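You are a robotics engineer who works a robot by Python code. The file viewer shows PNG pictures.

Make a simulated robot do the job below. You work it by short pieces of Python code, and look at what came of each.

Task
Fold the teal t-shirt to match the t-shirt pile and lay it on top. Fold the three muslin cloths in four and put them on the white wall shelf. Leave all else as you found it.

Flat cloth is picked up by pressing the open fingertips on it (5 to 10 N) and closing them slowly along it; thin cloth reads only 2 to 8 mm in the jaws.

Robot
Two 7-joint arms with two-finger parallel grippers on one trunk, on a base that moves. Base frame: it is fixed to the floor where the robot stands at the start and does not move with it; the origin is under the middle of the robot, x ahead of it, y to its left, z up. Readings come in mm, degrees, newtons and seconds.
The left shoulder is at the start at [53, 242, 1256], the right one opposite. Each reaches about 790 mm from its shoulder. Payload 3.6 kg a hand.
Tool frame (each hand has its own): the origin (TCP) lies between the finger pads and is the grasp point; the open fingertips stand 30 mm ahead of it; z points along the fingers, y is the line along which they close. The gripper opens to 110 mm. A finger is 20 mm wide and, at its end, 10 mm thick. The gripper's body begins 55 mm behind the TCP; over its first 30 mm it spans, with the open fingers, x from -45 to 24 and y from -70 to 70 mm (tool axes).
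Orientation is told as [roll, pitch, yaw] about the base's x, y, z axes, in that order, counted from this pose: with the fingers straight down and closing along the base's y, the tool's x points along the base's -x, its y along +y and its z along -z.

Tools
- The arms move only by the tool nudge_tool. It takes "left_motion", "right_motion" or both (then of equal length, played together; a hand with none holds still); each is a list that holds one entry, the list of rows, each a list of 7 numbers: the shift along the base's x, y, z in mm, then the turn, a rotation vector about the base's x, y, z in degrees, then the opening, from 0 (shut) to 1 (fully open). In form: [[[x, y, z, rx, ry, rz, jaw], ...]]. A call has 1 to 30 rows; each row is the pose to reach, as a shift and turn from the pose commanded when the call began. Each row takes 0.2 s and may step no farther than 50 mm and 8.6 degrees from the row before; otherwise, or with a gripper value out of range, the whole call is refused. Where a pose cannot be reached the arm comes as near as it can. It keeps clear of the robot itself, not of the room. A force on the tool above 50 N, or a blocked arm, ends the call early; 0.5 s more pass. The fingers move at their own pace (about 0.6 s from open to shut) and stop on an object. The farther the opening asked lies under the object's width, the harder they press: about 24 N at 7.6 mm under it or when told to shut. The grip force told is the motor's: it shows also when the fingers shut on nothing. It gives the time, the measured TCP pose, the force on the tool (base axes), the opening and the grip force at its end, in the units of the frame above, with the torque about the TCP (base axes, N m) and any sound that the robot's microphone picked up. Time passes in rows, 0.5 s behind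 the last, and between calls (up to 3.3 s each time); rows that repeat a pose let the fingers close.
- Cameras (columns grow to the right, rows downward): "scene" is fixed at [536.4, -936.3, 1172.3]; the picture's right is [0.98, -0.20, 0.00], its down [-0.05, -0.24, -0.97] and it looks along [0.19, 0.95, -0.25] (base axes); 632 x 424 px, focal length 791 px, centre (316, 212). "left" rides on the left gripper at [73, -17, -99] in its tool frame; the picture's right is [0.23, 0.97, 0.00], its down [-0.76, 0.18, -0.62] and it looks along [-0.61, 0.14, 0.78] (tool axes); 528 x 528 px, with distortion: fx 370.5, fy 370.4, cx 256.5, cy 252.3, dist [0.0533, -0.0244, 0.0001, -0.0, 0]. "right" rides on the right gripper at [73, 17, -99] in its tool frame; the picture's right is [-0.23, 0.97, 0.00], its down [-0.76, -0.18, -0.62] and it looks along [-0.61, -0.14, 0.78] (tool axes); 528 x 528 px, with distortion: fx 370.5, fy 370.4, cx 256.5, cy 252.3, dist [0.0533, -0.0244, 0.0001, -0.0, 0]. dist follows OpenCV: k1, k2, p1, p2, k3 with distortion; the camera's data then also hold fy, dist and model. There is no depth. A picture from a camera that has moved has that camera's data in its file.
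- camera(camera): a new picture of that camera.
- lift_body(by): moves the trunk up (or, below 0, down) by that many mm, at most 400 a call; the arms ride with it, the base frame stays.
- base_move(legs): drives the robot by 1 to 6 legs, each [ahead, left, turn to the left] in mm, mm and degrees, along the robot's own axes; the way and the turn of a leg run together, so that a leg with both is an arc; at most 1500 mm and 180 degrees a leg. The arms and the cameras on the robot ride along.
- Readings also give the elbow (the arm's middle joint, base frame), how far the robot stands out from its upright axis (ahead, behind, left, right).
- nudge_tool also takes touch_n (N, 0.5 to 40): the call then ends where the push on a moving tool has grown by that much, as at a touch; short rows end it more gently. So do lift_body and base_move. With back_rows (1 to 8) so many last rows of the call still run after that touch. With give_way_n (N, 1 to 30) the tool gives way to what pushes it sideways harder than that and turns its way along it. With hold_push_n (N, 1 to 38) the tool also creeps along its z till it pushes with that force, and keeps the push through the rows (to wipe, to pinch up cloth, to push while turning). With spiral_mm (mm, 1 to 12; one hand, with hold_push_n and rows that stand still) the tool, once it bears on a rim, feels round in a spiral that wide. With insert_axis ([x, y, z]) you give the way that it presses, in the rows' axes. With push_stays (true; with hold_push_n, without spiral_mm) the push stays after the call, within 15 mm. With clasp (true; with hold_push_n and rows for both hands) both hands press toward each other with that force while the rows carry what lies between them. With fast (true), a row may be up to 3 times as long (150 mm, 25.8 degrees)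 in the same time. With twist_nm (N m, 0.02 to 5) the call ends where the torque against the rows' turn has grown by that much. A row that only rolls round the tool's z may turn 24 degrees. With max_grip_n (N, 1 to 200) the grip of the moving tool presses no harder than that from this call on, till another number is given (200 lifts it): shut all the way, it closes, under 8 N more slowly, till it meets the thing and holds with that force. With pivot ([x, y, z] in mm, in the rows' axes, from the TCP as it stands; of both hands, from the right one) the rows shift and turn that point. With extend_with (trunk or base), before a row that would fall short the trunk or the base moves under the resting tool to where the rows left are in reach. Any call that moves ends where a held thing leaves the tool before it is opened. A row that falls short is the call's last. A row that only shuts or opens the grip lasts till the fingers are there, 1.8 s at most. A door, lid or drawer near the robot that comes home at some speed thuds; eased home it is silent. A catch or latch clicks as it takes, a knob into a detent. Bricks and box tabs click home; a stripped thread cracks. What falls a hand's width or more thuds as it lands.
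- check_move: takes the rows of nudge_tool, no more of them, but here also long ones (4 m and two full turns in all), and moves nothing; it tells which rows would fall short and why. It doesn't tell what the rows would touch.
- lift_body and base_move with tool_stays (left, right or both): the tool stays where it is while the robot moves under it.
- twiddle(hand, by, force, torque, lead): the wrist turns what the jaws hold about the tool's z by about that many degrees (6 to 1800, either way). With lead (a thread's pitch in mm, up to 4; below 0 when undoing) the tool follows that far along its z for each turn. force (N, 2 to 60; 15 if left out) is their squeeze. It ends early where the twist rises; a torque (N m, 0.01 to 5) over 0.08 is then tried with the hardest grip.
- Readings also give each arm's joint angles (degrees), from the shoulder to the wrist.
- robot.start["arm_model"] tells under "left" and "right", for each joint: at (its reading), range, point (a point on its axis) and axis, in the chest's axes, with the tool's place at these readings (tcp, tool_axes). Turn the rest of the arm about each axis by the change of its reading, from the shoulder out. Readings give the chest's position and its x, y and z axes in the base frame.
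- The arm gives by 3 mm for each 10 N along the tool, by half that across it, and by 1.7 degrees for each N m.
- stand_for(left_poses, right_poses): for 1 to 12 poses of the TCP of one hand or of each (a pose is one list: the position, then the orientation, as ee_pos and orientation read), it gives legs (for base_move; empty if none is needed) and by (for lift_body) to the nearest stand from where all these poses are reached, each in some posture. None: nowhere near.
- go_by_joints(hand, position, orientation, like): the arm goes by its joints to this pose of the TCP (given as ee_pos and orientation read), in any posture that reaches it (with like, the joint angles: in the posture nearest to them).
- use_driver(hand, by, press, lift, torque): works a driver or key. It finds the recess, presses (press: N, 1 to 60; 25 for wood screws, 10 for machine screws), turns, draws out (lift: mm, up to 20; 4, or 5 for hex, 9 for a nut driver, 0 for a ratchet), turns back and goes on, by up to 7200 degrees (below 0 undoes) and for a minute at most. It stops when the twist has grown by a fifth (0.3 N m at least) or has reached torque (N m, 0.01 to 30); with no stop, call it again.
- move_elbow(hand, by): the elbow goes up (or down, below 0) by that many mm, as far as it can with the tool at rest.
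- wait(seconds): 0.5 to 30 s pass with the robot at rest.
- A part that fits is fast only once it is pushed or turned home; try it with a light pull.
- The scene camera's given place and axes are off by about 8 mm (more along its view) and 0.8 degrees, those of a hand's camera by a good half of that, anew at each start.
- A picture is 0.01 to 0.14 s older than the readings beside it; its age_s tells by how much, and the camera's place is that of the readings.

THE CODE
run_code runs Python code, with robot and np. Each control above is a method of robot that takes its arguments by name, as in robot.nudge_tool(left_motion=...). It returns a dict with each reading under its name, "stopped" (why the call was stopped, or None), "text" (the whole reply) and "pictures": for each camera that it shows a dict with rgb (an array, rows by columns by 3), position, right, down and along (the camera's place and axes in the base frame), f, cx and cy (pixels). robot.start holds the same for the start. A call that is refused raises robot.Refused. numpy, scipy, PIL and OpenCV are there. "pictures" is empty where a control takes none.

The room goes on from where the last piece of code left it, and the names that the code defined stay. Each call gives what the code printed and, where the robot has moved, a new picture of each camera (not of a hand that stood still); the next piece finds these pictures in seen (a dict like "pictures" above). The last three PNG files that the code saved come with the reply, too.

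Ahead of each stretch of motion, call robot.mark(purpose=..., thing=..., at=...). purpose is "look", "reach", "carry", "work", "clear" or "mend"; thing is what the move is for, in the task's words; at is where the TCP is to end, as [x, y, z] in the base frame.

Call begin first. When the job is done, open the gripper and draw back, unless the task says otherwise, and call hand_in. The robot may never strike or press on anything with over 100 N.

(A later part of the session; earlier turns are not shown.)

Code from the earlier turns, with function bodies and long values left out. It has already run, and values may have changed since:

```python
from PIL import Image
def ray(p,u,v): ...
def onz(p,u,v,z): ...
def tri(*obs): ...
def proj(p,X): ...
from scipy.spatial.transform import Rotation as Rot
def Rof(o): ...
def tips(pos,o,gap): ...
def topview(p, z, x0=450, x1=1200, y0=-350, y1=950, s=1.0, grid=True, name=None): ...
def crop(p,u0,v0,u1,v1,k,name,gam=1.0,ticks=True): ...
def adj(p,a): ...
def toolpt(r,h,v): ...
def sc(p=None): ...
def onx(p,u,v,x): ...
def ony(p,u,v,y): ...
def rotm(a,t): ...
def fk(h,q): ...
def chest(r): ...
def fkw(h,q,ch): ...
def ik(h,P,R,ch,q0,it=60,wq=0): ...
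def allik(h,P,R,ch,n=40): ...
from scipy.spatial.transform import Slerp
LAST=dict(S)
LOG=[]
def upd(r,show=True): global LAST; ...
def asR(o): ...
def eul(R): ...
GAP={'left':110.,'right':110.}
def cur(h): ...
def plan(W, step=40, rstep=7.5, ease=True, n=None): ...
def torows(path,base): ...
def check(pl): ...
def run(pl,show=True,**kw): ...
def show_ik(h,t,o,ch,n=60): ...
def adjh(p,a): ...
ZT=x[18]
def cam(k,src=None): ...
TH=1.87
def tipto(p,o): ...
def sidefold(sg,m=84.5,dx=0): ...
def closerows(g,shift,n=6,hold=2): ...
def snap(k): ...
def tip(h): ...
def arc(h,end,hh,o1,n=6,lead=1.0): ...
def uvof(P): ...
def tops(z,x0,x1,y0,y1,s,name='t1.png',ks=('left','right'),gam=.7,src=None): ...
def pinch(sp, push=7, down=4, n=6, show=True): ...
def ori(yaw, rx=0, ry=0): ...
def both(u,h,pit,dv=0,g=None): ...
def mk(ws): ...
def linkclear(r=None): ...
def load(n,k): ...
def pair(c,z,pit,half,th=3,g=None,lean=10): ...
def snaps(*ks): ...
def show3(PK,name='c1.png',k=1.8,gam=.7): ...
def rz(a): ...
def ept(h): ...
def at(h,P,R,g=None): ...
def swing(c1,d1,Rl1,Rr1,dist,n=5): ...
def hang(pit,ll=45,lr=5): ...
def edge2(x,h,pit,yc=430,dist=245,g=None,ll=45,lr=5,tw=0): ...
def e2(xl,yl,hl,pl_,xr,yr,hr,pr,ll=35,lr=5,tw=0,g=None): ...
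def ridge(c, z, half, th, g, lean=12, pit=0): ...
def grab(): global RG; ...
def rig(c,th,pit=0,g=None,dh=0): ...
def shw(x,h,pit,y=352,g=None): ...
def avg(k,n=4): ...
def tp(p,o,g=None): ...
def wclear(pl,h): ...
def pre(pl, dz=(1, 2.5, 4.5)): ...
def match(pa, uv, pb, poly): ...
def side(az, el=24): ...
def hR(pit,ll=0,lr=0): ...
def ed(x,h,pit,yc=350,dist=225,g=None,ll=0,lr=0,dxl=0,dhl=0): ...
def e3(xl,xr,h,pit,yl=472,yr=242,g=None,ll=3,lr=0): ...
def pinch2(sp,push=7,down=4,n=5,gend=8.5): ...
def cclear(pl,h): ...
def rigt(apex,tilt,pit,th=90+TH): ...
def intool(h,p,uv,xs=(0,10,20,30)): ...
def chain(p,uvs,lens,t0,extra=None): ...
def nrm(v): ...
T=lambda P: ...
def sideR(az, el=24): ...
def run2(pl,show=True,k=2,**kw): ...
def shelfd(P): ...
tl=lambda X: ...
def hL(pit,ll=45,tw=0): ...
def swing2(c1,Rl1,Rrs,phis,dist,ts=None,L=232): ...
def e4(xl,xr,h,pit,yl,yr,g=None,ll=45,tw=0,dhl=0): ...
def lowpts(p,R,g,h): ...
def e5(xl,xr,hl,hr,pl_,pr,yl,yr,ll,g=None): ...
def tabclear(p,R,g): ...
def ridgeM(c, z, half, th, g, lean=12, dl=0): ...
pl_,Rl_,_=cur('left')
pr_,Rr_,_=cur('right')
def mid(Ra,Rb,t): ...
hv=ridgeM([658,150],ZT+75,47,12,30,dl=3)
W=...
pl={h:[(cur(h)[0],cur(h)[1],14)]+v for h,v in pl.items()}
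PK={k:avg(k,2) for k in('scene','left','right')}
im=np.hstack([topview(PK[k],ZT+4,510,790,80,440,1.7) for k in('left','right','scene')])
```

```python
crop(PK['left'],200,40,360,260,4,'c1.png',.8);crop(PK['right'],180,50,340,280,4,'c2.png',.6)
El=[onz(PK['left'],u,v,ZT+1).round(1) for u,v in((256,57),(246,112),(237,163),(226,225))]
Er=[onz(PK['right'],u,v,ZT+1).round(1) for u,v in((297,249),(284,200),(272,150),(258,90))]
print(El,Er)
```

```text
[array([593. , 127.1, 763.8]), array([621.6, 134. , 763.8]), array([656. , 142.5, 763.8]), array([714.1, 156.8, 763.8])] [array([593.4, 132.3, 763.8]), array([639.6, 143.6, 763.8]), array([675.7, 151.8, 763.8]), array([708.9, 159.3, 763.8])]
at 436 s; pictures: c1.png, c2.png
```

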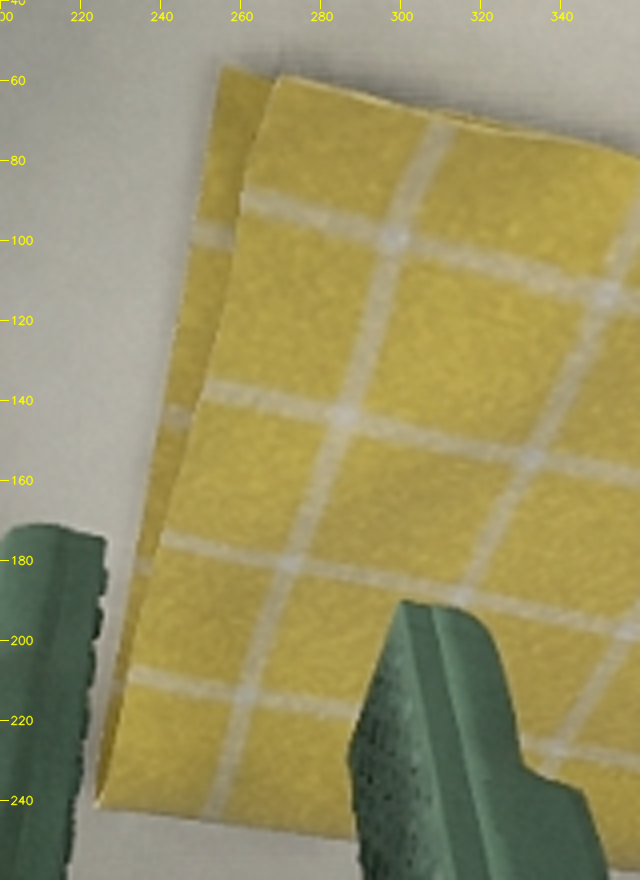

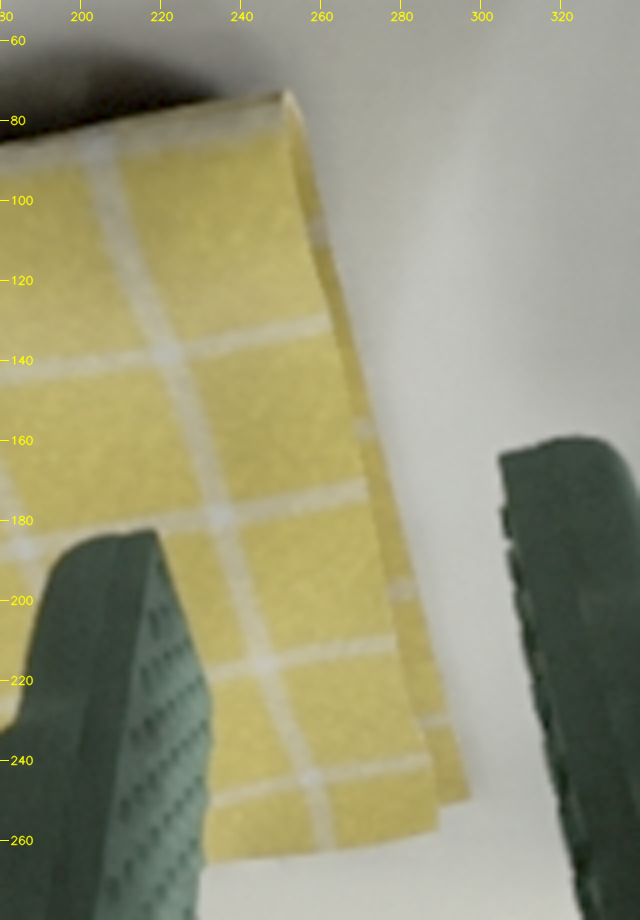

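```python
th=13.6;nn=np.array([-np.sin(np.radians(th)),np.cos(np.radians(th))])
Z=rz(th);Rn=Z@ori(0,0,-15);Rf=Z@ori(180,0,10)
pn=np.array([614,132.2])+13*nn;pf=np.array([694,156])+13*nn
W={'left':[tp(np.r_[pn,ZT+35],Rn,33),tp(np.r_[pn,ZT+12],Rn,33)],'right':[tp(np.r_[pf,ZT+35],Rf,33),tp(np.r_[pf,ZT+12],Rf,33)]}
pl=plan(W,step=25)
if check(pl):
    robot.mark(purpose='reach',thing='yellow muslin cloth',at=W['left'][-1][0].round().tolist())
    r=run(pl)
    PK={k:avg(k,2) for k in('scene','left','right')}
    crop(PK['left'],170,90,370,290,4,'c1.png',.7);crop(PK['right'],170,90,370,290,4,'c2.png',.5)
```

```text
5 rows: every row is in reach
t 437.6 stopped: None | base [90.2, 222.5, 0.0] chest [189.6, 222.8, 1062.7]
  left [603.6, 142.8, 803.6] [0.0, -15.1, 13.0] F [-0.1, -0.3, 0.0] gap 33.0 0.1 elb [508.0, 418.0, 986.8] q [93.0, -4.0, -88.0, 84.0, 100.0, -115.0, 137.0]
  right [695.2, 169.7, 804.0] [-0.1, -9.9, -166.6] F [0.1, -0.7, 1.1] gap 32.0 0.1 elb [522.9, -17.1, 1063.1] q [109.0, 5.0, -112.0, 57.0, 141.0, -99.0, -115.0]
  >> ["left joints allow a turn about the tool's z of: [310.0, -40.0]", "right joints allow a turn about the tool's z of: [300.0, -70.0]"]
at 438 s; pictures: scene, right, left, c1.png, c2.png
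```

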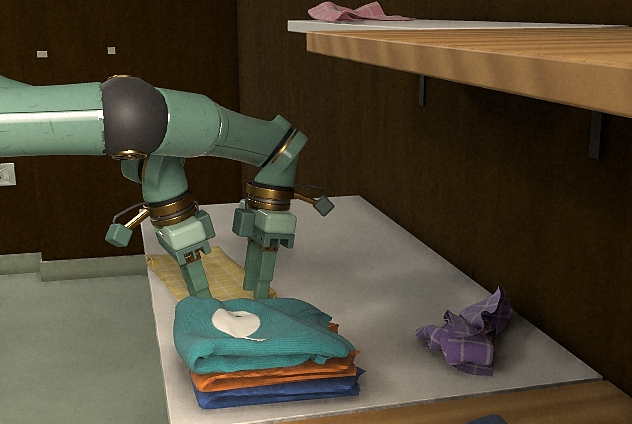

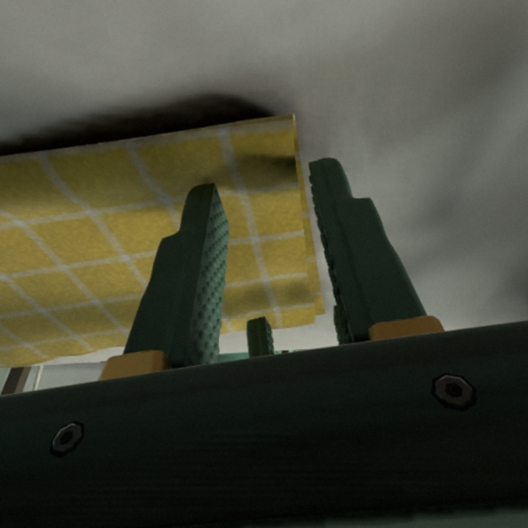

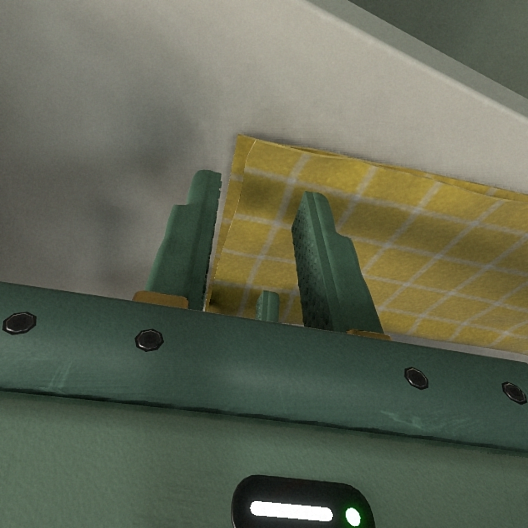

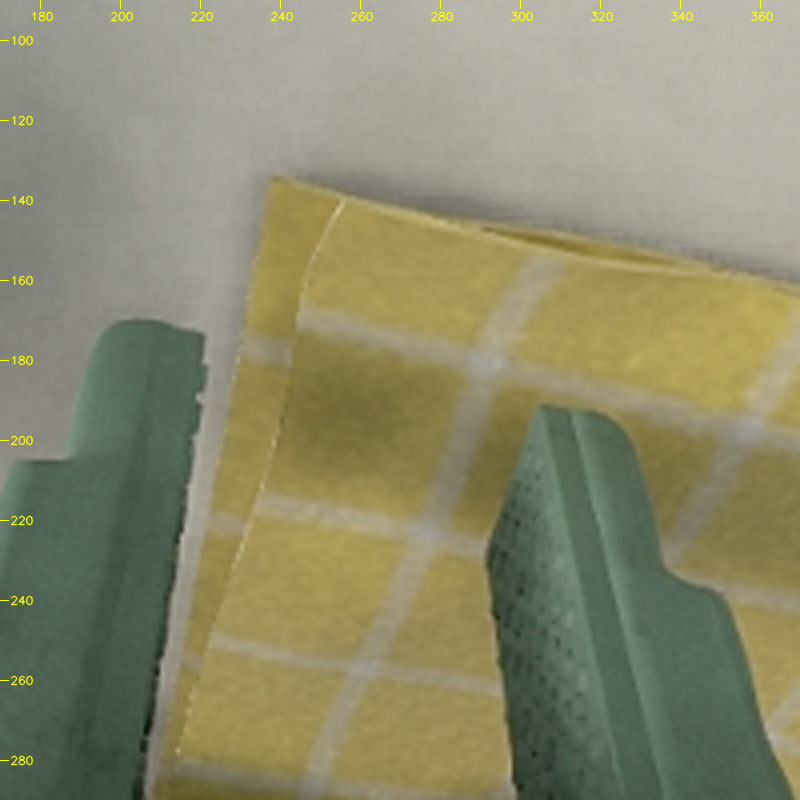

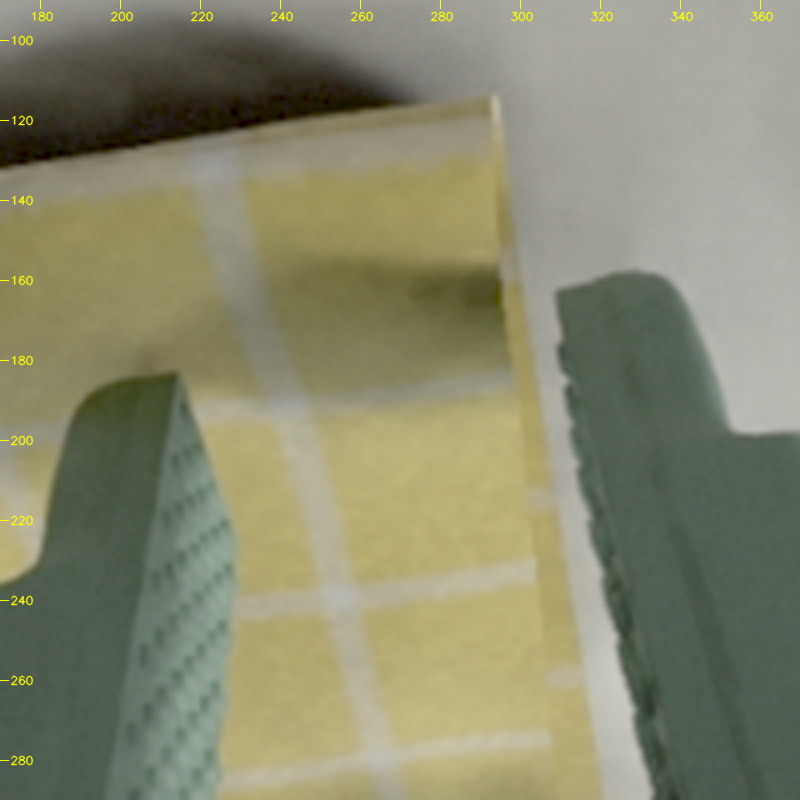

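```python
robot.mark(purpose='work',thing='yellow muslin cloth',at=[601,155,797])
r=pinch2({'left':(13*nn,[0,0]),'right':(13*nn,[0,0])},push=6,down=6)
PK={k:avg(k,2) for k in('scene','left','right')}
crop(PK['left'],170,90,370,290,4,'c1.png',.7);crop(PK['right'],170,90,370,290,4,'c2.png',.5);
```

```text
press {'left': ([604.5, 142.7, 795.0], [0.4, 0.6, 5.9]), 'right': ([694.5, 169.7, 797.8], [-0.3, -0.4, 6.9])}
closing 440.6 {'left': (3.5, 1.9), 'right': (12.0, 9.6)}
t 442.1 stopped: None | base [90.2, 222.5, 0.0] chest [189.8, 222.7, 1062.5]
  left [602.7, 153.7, 796.1] [-0.1, -15.7, 13.3] F [2.0, 1.0, 0.7] gap 2.2 23.9 elb [509.1, 429.0, 983.0] q [92.0, -2.0, -89.0, 86.0, 98.0, -114.0, 138.0]
  right [691.8, 179.5, 799.7] [0.0, -10.1, -166.4] F [-1.9, -1.8, 0.5] gap 11.2 18.3 elb [523.1, -9.0, 1059.1] q [108.0, 4.0, -111.0, 56.0, 140.0, -99.0, -114.0]
  >> ["left joints allow a turn about the tool's z of: [310.0, -30.0]", "right joints allow a turn about the tool's z of: [300.0, -70.0]"]
at 442 s; pictures: scene, right, left, c1.png, c2.png
```

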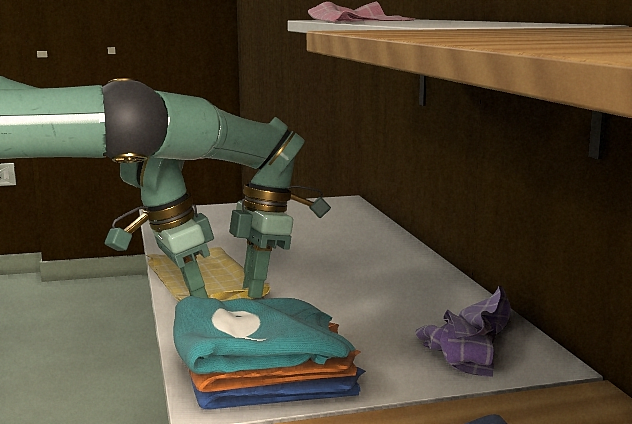

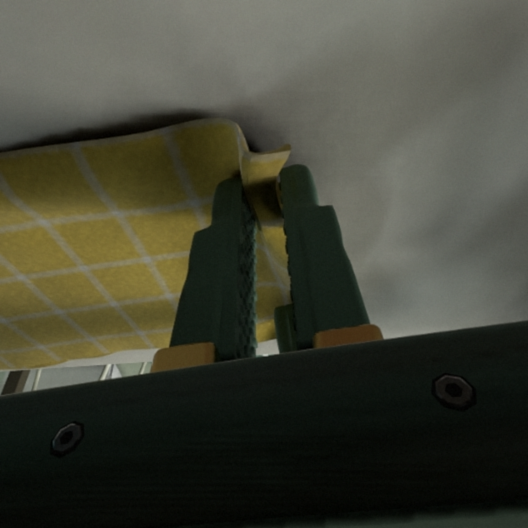

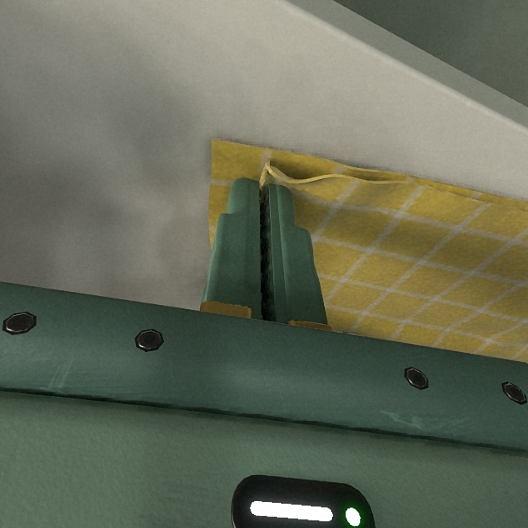

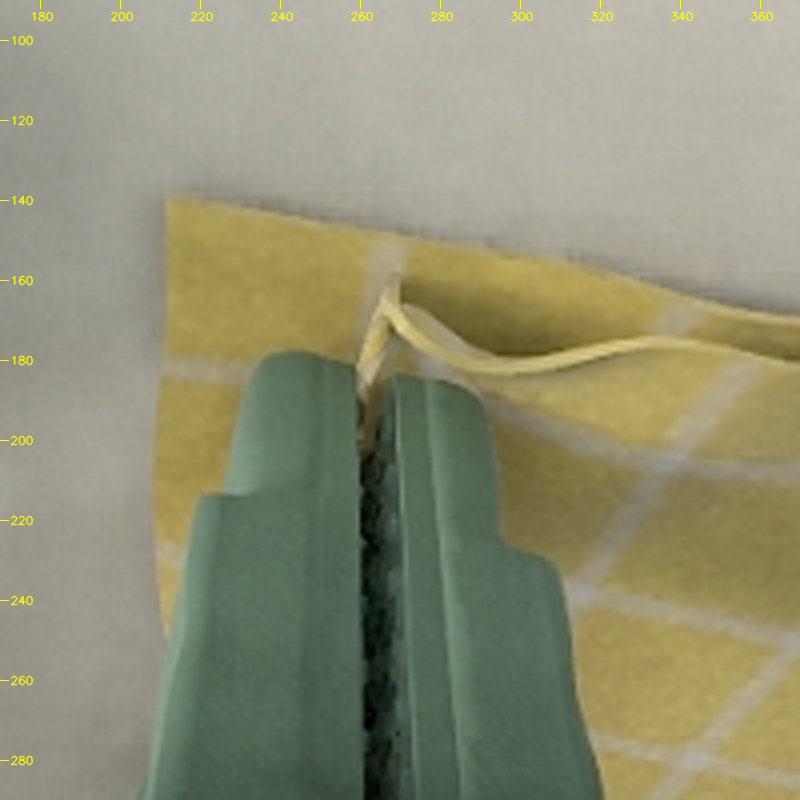

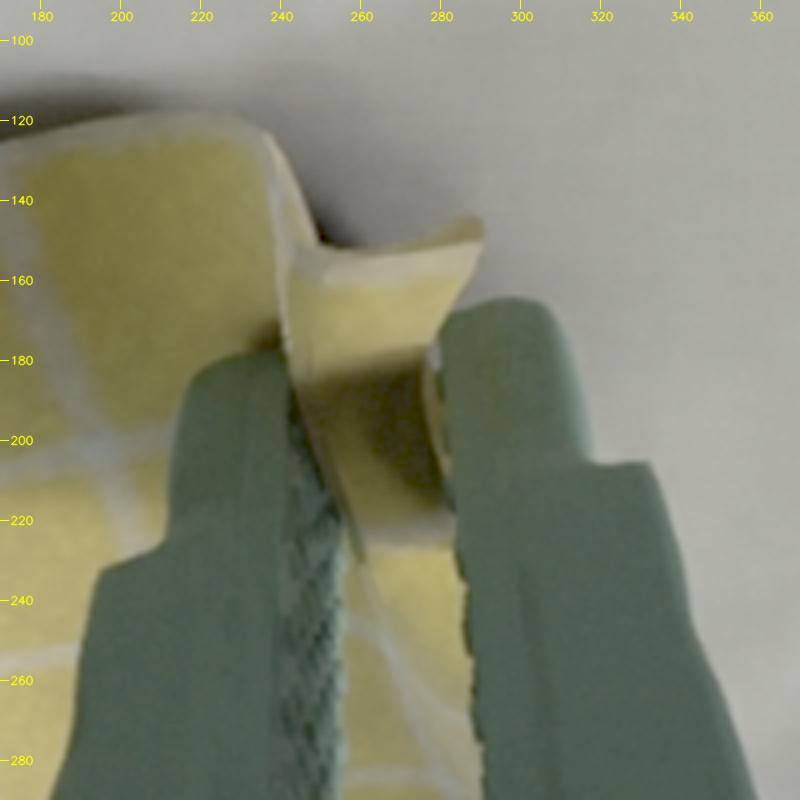

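```python
for r in LOG[-4:]:
    print(r['time_s'],[(r[h+'_force'],r[h+'_wrist_torque'],r[h+'_finger_gap']) for h in('left','right')])
im=np.hstack([topview(PK[k],ZT+1,560,760,100,260,3.5) for k in('left','right')]);im=((im/255.)**.7*255).astype(np.uint8);Image.fromarray(im).save('t1.png')
crop(PK['scene'],170,240,290,310,9,'c3.png',.8);
print([onz(PK['left'],u,v,ZT+1).round(1) for u,v in((211,139),(210,183),(209,228))],tip('left'),tip('right'))
```

```text
437.6 [([-0.1, -0.3, 0.0], [0.03, -0.03, 0.0], 33.0), ([0.1, -0.7, 1.1], [0.1, -0.02, 0.02], 32.0)]
439.1 [([0.4, 0.6, 5.9], [0.1, 0.03, -0.02], 33.0), ([-0.3, -0.4, 6.9], [0.21, 0.02, 0.03], 32.0)]
440.6 [([1.4, 0.8, 5.9], [0.05, -0.11, -0.02], 3.5), ([-1.7, -2.6, 5.5], [0.09, 0.02, 0.02], 12.0)]
442.1 [([2.0, 1.0, 0.7], [0.0, -0.1, -0.02], 2.2), ([-1.9, -1.8, 0.5], [0.12, 0.04, 0.01], 11.2)]
[array([592.7, 127.8, 763.8]), array([613.1, 134.6, 763.8]), array([640.4, 143.9, 763.8])] [610.61231245 155.5165885  767.2192916 ] [686.68651144 178.26291692 770.1649046 ]
at 442 s; pictures: t1.png, c3.png
```

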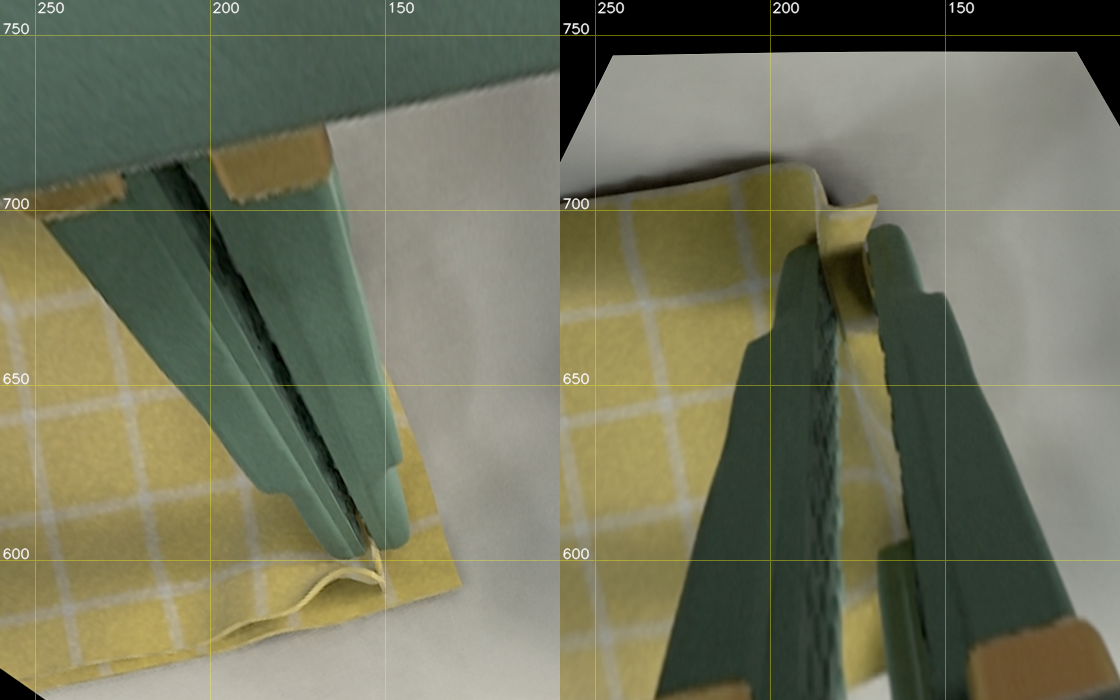

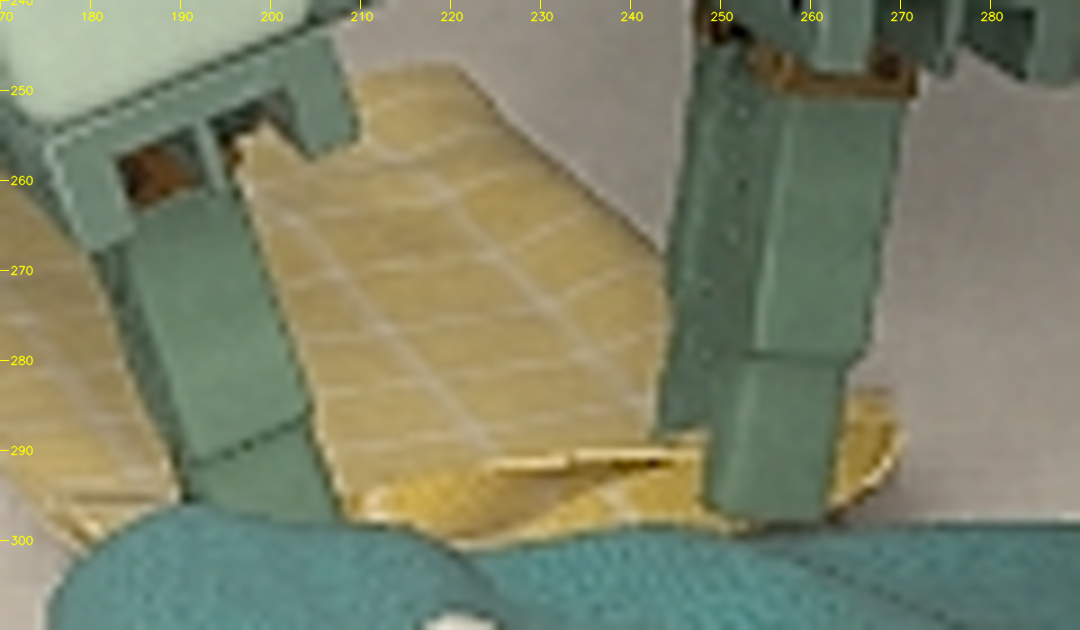

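```python
n3=np.r_[nn,0];u3=np.r_[nn[1],-nn[0],0]
pL,RL,_=cur('left');pR,RR,_=cur('right')
robot.mark(purpose='mend',thing='yellow muslin cloth',at=(pL-8*n3+[0,0,8]).round().tolist())
pl={'left':[(pL+[0,0,2],RL,10),(pL-3*n3+[0,0,4],RL,24),(pL-7*n3+[0,0,6],RL,38),(pL-8*n3+[0,0,8],RL,40),(pL-8*n3+[0,0,8],RL,40),(pL-8*n3+[0,0,8],RL,40)],
    'right':[(pR+[0,0,z]-u3*z*.12,RR,0) for z in(1,3,8,16,23,26)]}
r=run(pl)
PK={k:avg(k,3) for k in('scene','left','right')}
crop(PK['left'],150,80,390,320,4,'c1.png',.7);crop(PK['right'],150,90,390,370,3.5,'c2.png',.5);crop(PK['scene'],170,240,290,310,9,'c3.png',.8);
```

```text
t 443.6 stopped: None | base [90.2, 222.5, 0.0] chest [189.8, 222.8, 1062.5]
  left [604.0, 146.0, 804.7] [-0.3, -15.1, 13.4] F [-0.4, 0.1, 0.1] gap 38.2 0.0 elb [509.0, 421.0, 988.0] q [93.0, -3.0, -88.0, 84.0, 100.0, -115.0, 137.0]
  right [689.2, 179.1, 825.9] [-0.1, -10.0, -166.4] F [-0.1, -0.9, 0.6] gap 11.5 18.1 elb [522.9, -16.0, 1075.2] q [111.0, 5.0, -110.0, 58.0, 142.0, -101.0, -112.0]
  >> ["left joints allow a turn about the tool's z of: [310.0, -40.0]", "right joints allow a turn about the tool's z of: [300.0, -90.0]"]
at 444 s; pictures: scene, right, left, c1.png, c2.png, c3.png
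```

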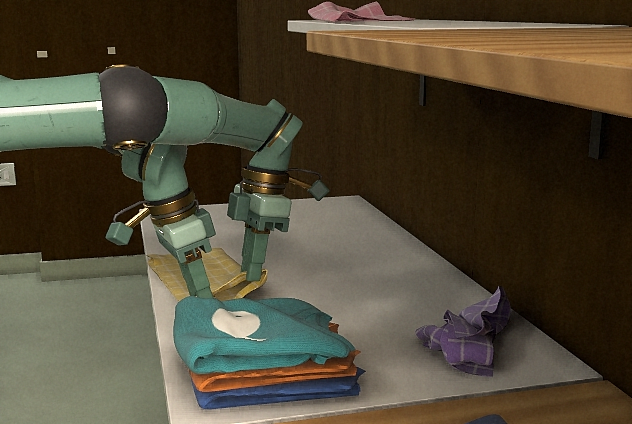

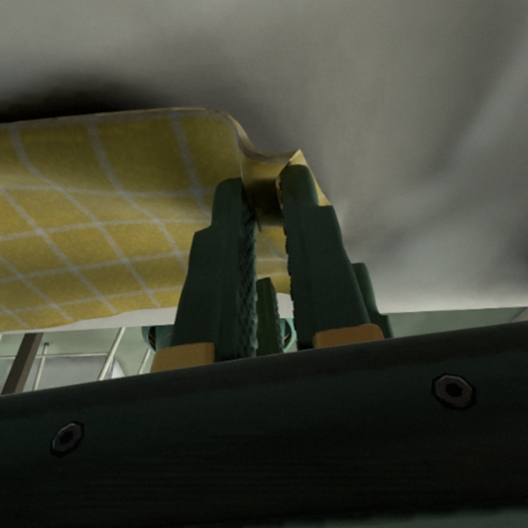

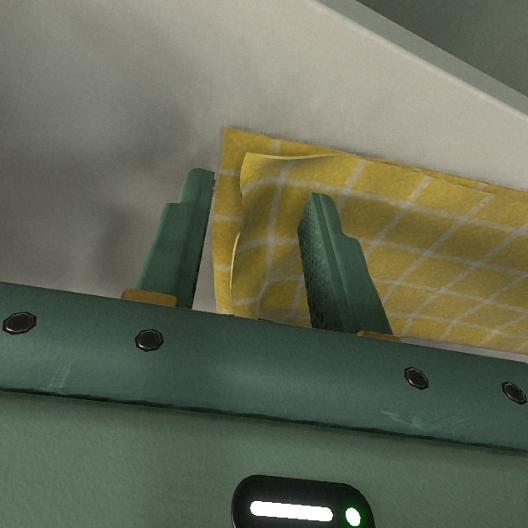

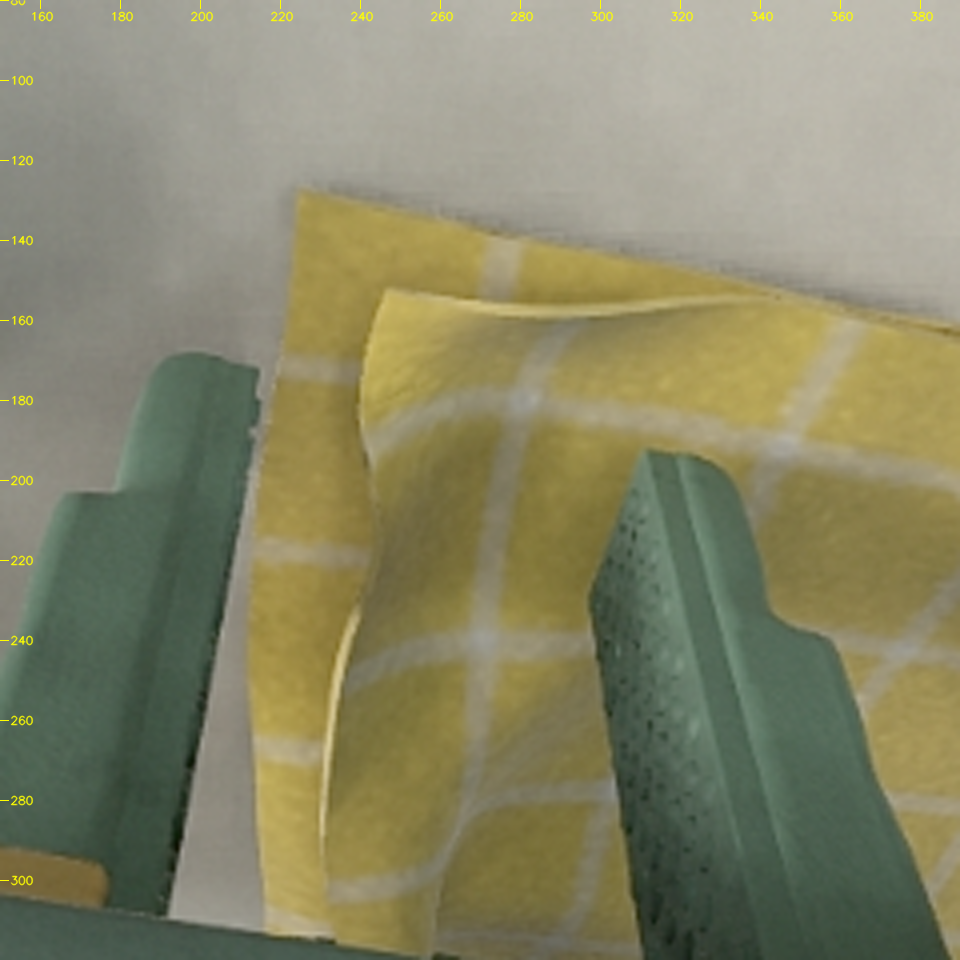

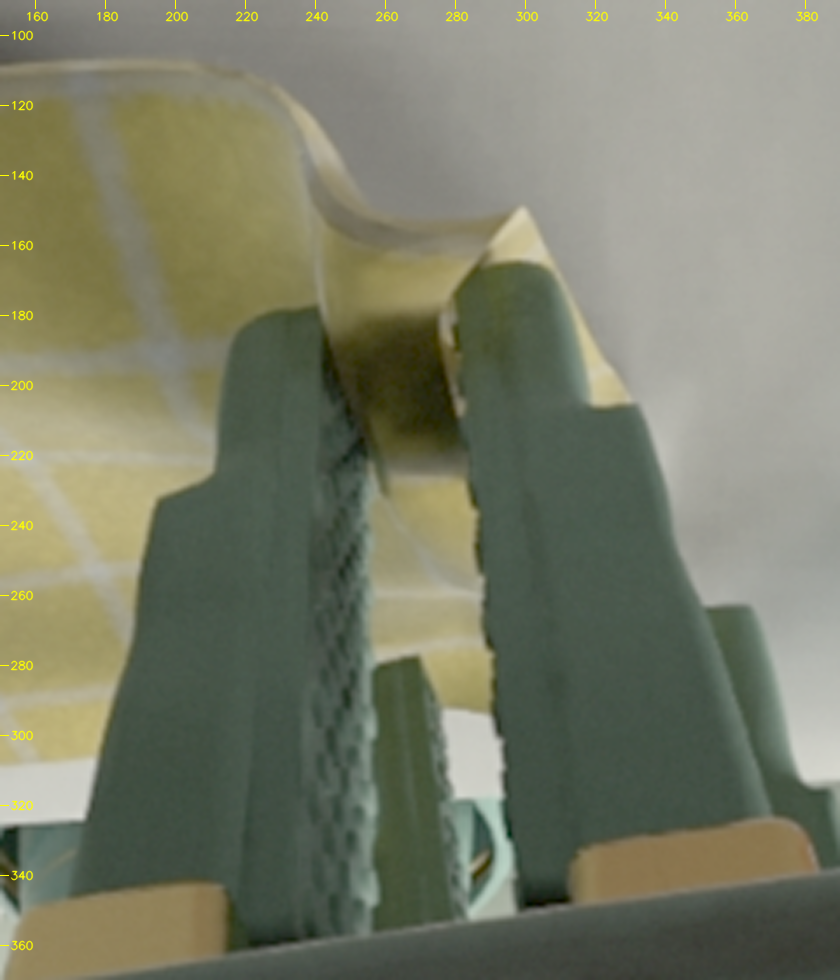

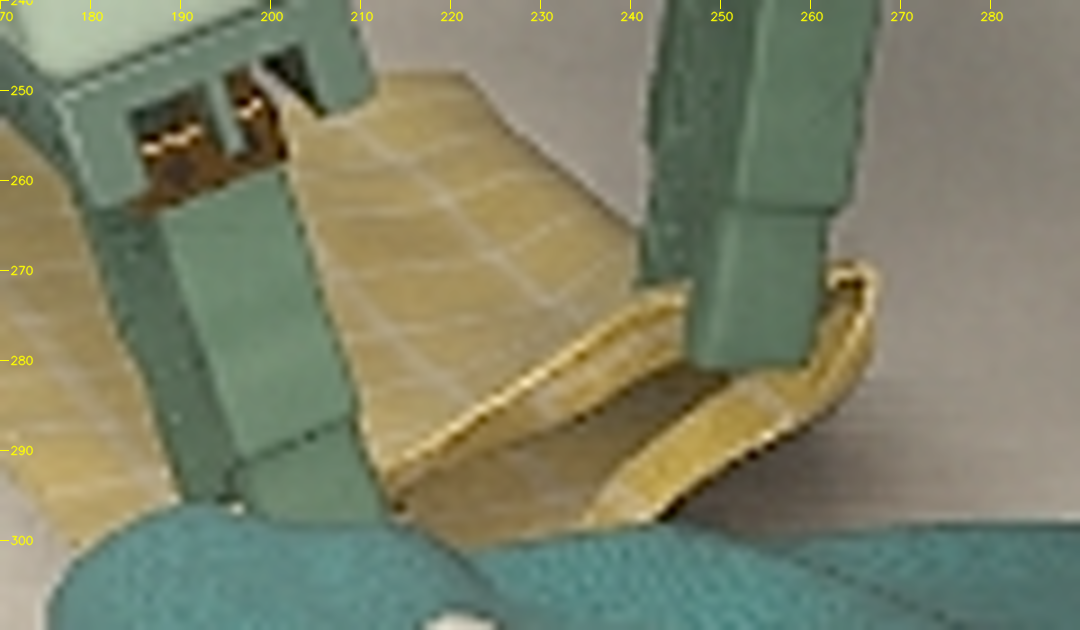

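```python
Eb=np.array([onz(PK['left'],u,v,ZT+1) for u,v in((224,127),(218.5,173),(213.5,217))]);print(Eb.round(1),[round(float((e-tip('left'))@n3),1) for e in Eb])
d_edge=float((Eb[1]-tip('left'))@n3)   # edge along n from the tips' middle
g=35;shift=d_edge+5+g/2;print(shift)
def rollu(deg): return Rot.from_rotvec(u3*np.radians(deg)).as_matrix()
pL,RL,_=cur('left');R2=rollu(1.5)@RL
print('outer lower?',(R2@[0,-20,30])[2]-(R2@[0,20,30])[2],(R2@[0,-20,30])@n3)
t0=tip('left')+shift*n3
pl={'left':[(tipto(t0+[0,0,0],R2),R2,g),(tipto(t0+[0,0,-3],R2),R2,g),(tipto(t0+[0,0,-6],R2),R2,g)]}
tq0=np.array(LAST['left_wrist_torque']);f0=np.array(LAST['left_force'])
rows=torows(pl['left']+[pl['left'][-1]]*4,cur('left'))
r=upd(robot.nudge_tool(left_motion=[rows],hold_push_n=8));GAP['left']=g
dt=np.array(r['left_wrist_torque'])-tq0;df=np.array(r['left_force'])-f0;print(dt,df,'load offset along n',(dt@u3)/df[2]*1000)
PK['left']=avg('left',2);crop(PK['left'],150,80,390,320,4,'c1.png',.7);
```

```text
[[593.1 123.6 763.8]
 [615.1 129.7 763.8]
 [642.4 137.4 763.8]] [-19.0, -18.3, -17.2]
4.247896250479958
outer lower? -0.8449143151241216 -19.421412927642972
t 445.2 stopped: None | base [90.2, 222.5, 0.0] chest [189.0, 222.8, 1062.9]
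  left [605.8, 149.8, 794.3] [1.1, -15.3, 13.0] F [-0.1, 0.9, 9.3] gap 35.2 0.1 elb [507.9, 419.8, 984.2] q [92.0, -3.0, -89.0, 83.0, 99.0, -115.0, 136.0]
  right [688.7, 179.2, 826.0] [0.0, -10.0, -166.4] F [-0.1, -0.9, 0.9] gap 11.5 17.8 elb [523.0, -14.9, 1074.8] q [111.0, 5.0, -110.0, 58.0, 142.0, -101.0, -112.0]
  >> ["left joints allow a turn about the tool's z of: [310.0, -40.0]"]
[0.03 0.05 0.  ] [0.3 0.8 9.2] load offset along n 4.447384312226727
at 445 s; pictures: scene, left, c1.png
```

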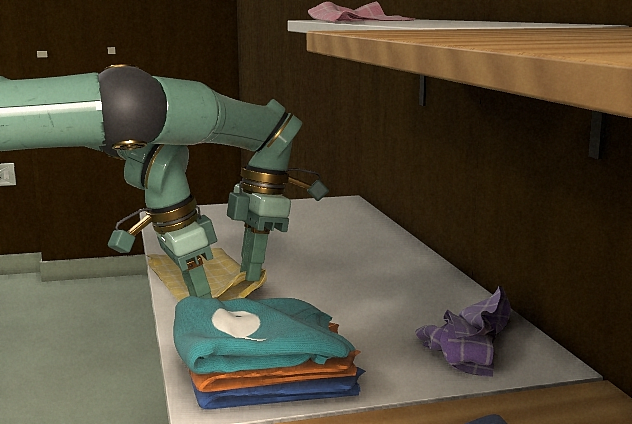

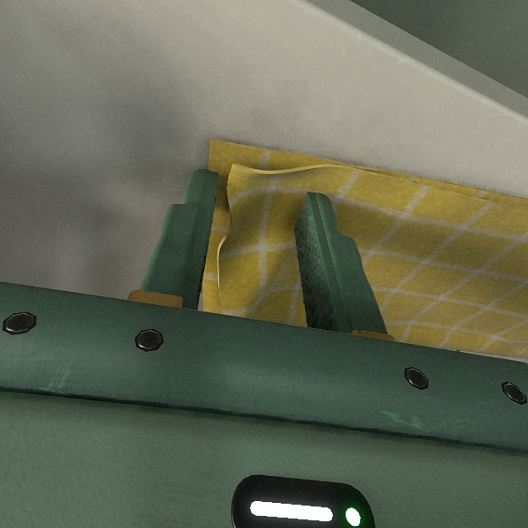

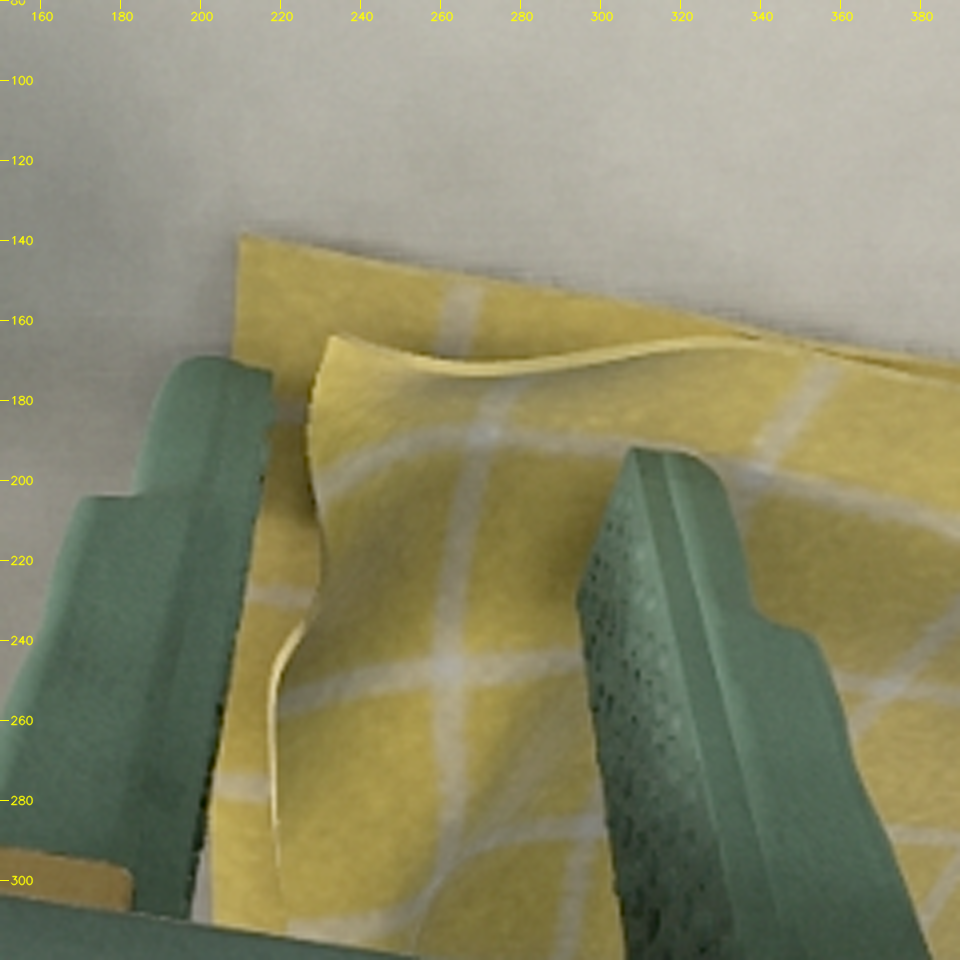

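```python
pL,RL,_=cur('left');t0=tip('left');n=7;ws=[]
for i in range(1,n+1):
    f=i/n;R=rollu(3.5*f)@RL;ws.append((tipto(t0+12*f*n3,R),R,35+(8.5-35)*f))
r=upd(robot.nudge_tool(left_motion=[torows(ws,cur('left'))],hold_push_n=8));GAP['left']=8.5
PK['left']=avg('left',2);crop(PK['left'],150,80,390,320,4,'c1.png',.7);
```

```text
t 447.0 stopped: None | base [90.2, 222.5, 0.0] chest [189.2, 222.6, 1062.8]
  left [603.0, 158.7, 794.8] [4.5, -15.2, 12.0] F [-0.1, -1.3, 6.6] gap 8.5 1.1 elb [509.0, 418.9, 990.1] q [94.0, -3.0, -90.0, 83.0, 103.0, -117.0, 138.0]
  right [688.9, 178.9, 825.8] [-0.1, -10.0, -166.4] F [-0.1, -0.9, 0.8] gap 11.2 17.7 elb [523.1, -16.0, 1075.2] q [111.0, 5.0, -110.0, 58.0, 142.0, -101.0, -112.0]
  >> ["left joints allow a turn about the tool's z of: [310.0, -40.0]"]
at 447 s; pictures: scene, left, c1.png
```

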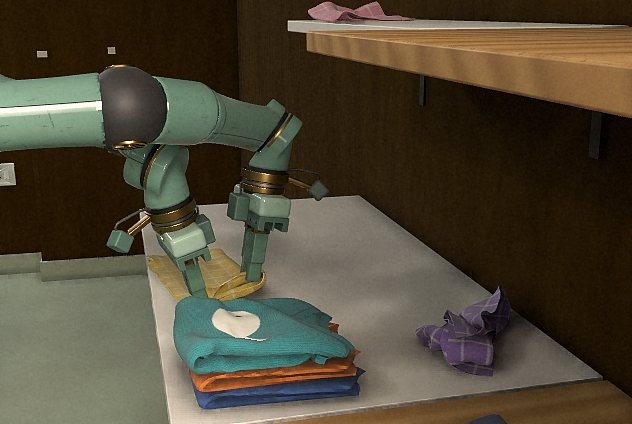

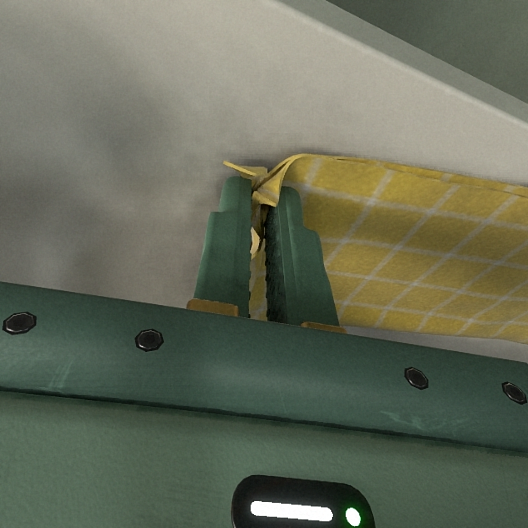

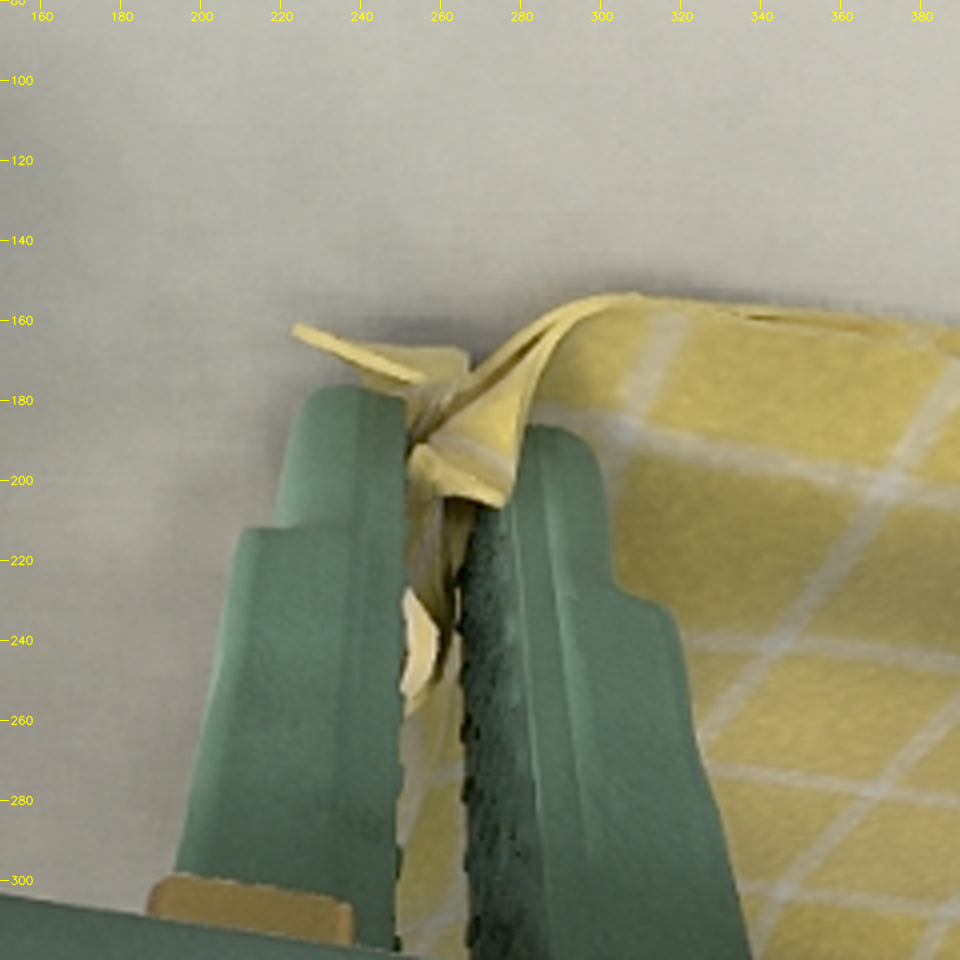

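```python
robot.mark(purpose='carry',thing='yellow muslin cloth',at=[596,192,892])
r=upd(robot.nudge_tool(left_motion=[[[0,0,z,0,0,0,0] for z in(0,0.5,1.5,3,4)]],max_grip_n=12));GAP['left']=0
RG=dict(half=38.5,Rl=ori(180,0,13),Rr=ori(0,0,-12))
W=[rig([644,178,ZT+45],193),rig([634,203,ZT+105],190)]
W2=[rig([615,238,ZT+195],180),rig([598,255,ZT+265],160),rig([586,232,ZT+290],125),rig([578,188,ZT+290],90+TH)]
pl=plan(mk(W),step=25);ok=check(pl) and check(plan(mk(W+W2),step=35))
if ok and r['left_finger_force']>6:
    r=run(pl,max_grip_n=12)
    PK={k:avg(k,2) for k in('scene','left','right')}
    crop(PK['left'],150,80,390,320,4,'c1.png',.7);crop(PK['scene'],140,190,300,310,7,'c3.png',.8);
```

```text
t 448.7 stopped: None | base [90.2, 222.5, 0.0] chest [189.8, 222.8, 1062.6]
  left [602.8, 159.8, 795.7] [5.0, -15.2, 11.9] F [0.3, 0.1, 0.3] gap 2.8 12.6 elb [509.0, 418.1, 992.1] q [94.0, -4.0, -91.0, 83.0, 103.0, -118.0, 138.0]
  right [689.1, 179.0, 825.9] [0.0, -10.0, -166.4] F [-0.1, -0.9, 0.8] gap 11.2 17.6 elb [523.1, -16.0, 1075.2] q [111.0, 5.0, -110.0, 58.0, 142.0, -101.0, -112.0]
  >> ["left joints allow a turn about the tool's z of: [320.0, -40.0]"]
6 rows: every row is in reach
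20 rows: right hand would fall short: row 10, 11 (row 10: joint 5 at its end (1 is at the shoulder); short by 10.0 mm and 3.0 degrees; another posture of the arm reaches the last pose; with extend_with the robot looks for a place from which the rows are in reach)
at 449 s; pictures: scene, left
```

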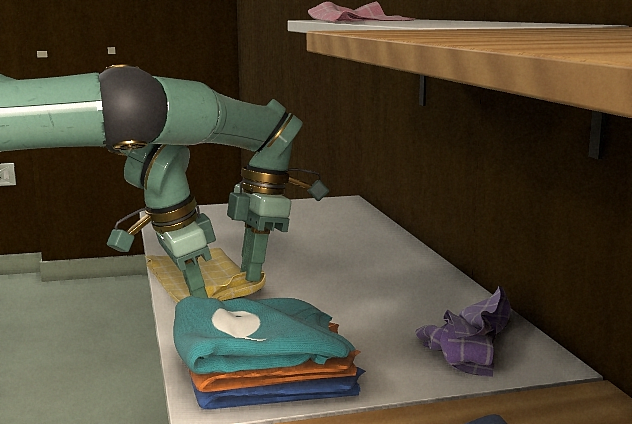

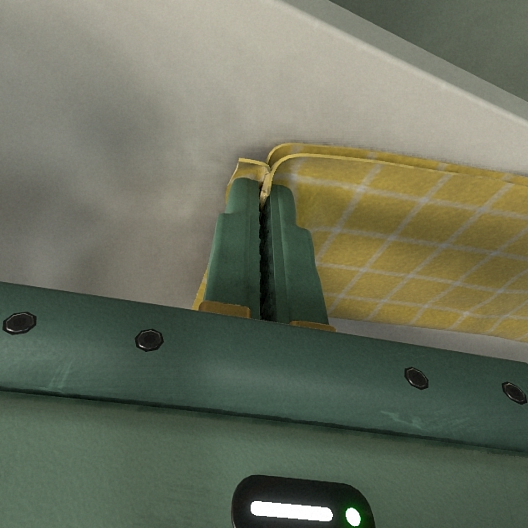

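```python
W=[rig([644,178,ZT+45],193),rig([634,200,ZT+105],189,-5)]
W2=[rig([618,230,ZT+195],176,-12),rig([603,245,ZT+262],155,-15),rig([590,226,ZT+288],123,-15),rig([578,188,ZT+290],90+TH,-15)]
pl=plan(mk(W),step=25);pl2=plan(mk(W+W2),step=35);ok=check(pl) and check(pl2)
print(wclear(pl2,'right'),cclear(pl2,'right'))
if ok:
    r=run(pl,max_grip_n=12)
    PK={k:avg(k,2) for k in('scene','left','right')}
    crop(PK['left'],150,80,390,320,4,'c1.png',.7);crop(PK['scene'],140,190,300,310,7,'c3.png',.8);
```

```text
6 rows: every row is in reach
19 rows: every row is in reach
52.0 54.0
t 450.5 stopped: None | base [90.2, 222.5, 0.0] chest [190.1, 222.6, 1061.6]
  left [586.9, 192.6, 892.5] [-0.7, -17.9, 9.5] F [-0.4, -0.1, 0.0] gap 2.8 12.0 elb [520.0, 474.0, 1051.1] q [105.0, 7.0, -85.0, 101.0, 113.0, -121.0, 143.0]
  right [675.1, 207.0, 900.6] [0.4, -7.2, -171.0] F [-0.1, -1.1, 0.5] gap 11.8 13.0 elb [515.9, -10.0, 1125.8] q [121.0, 4.0, -109.0, 64.0, 149.0, -104.0, -101.0]
  >> ["left joints allow a turn about the tool's z of: [330.0, -30.0]", "right joints allow a turn about the tool's z of: [280.0, -110.0]"]
at 451 s; pictures: scene, right, left, c1.png, c3.png
```

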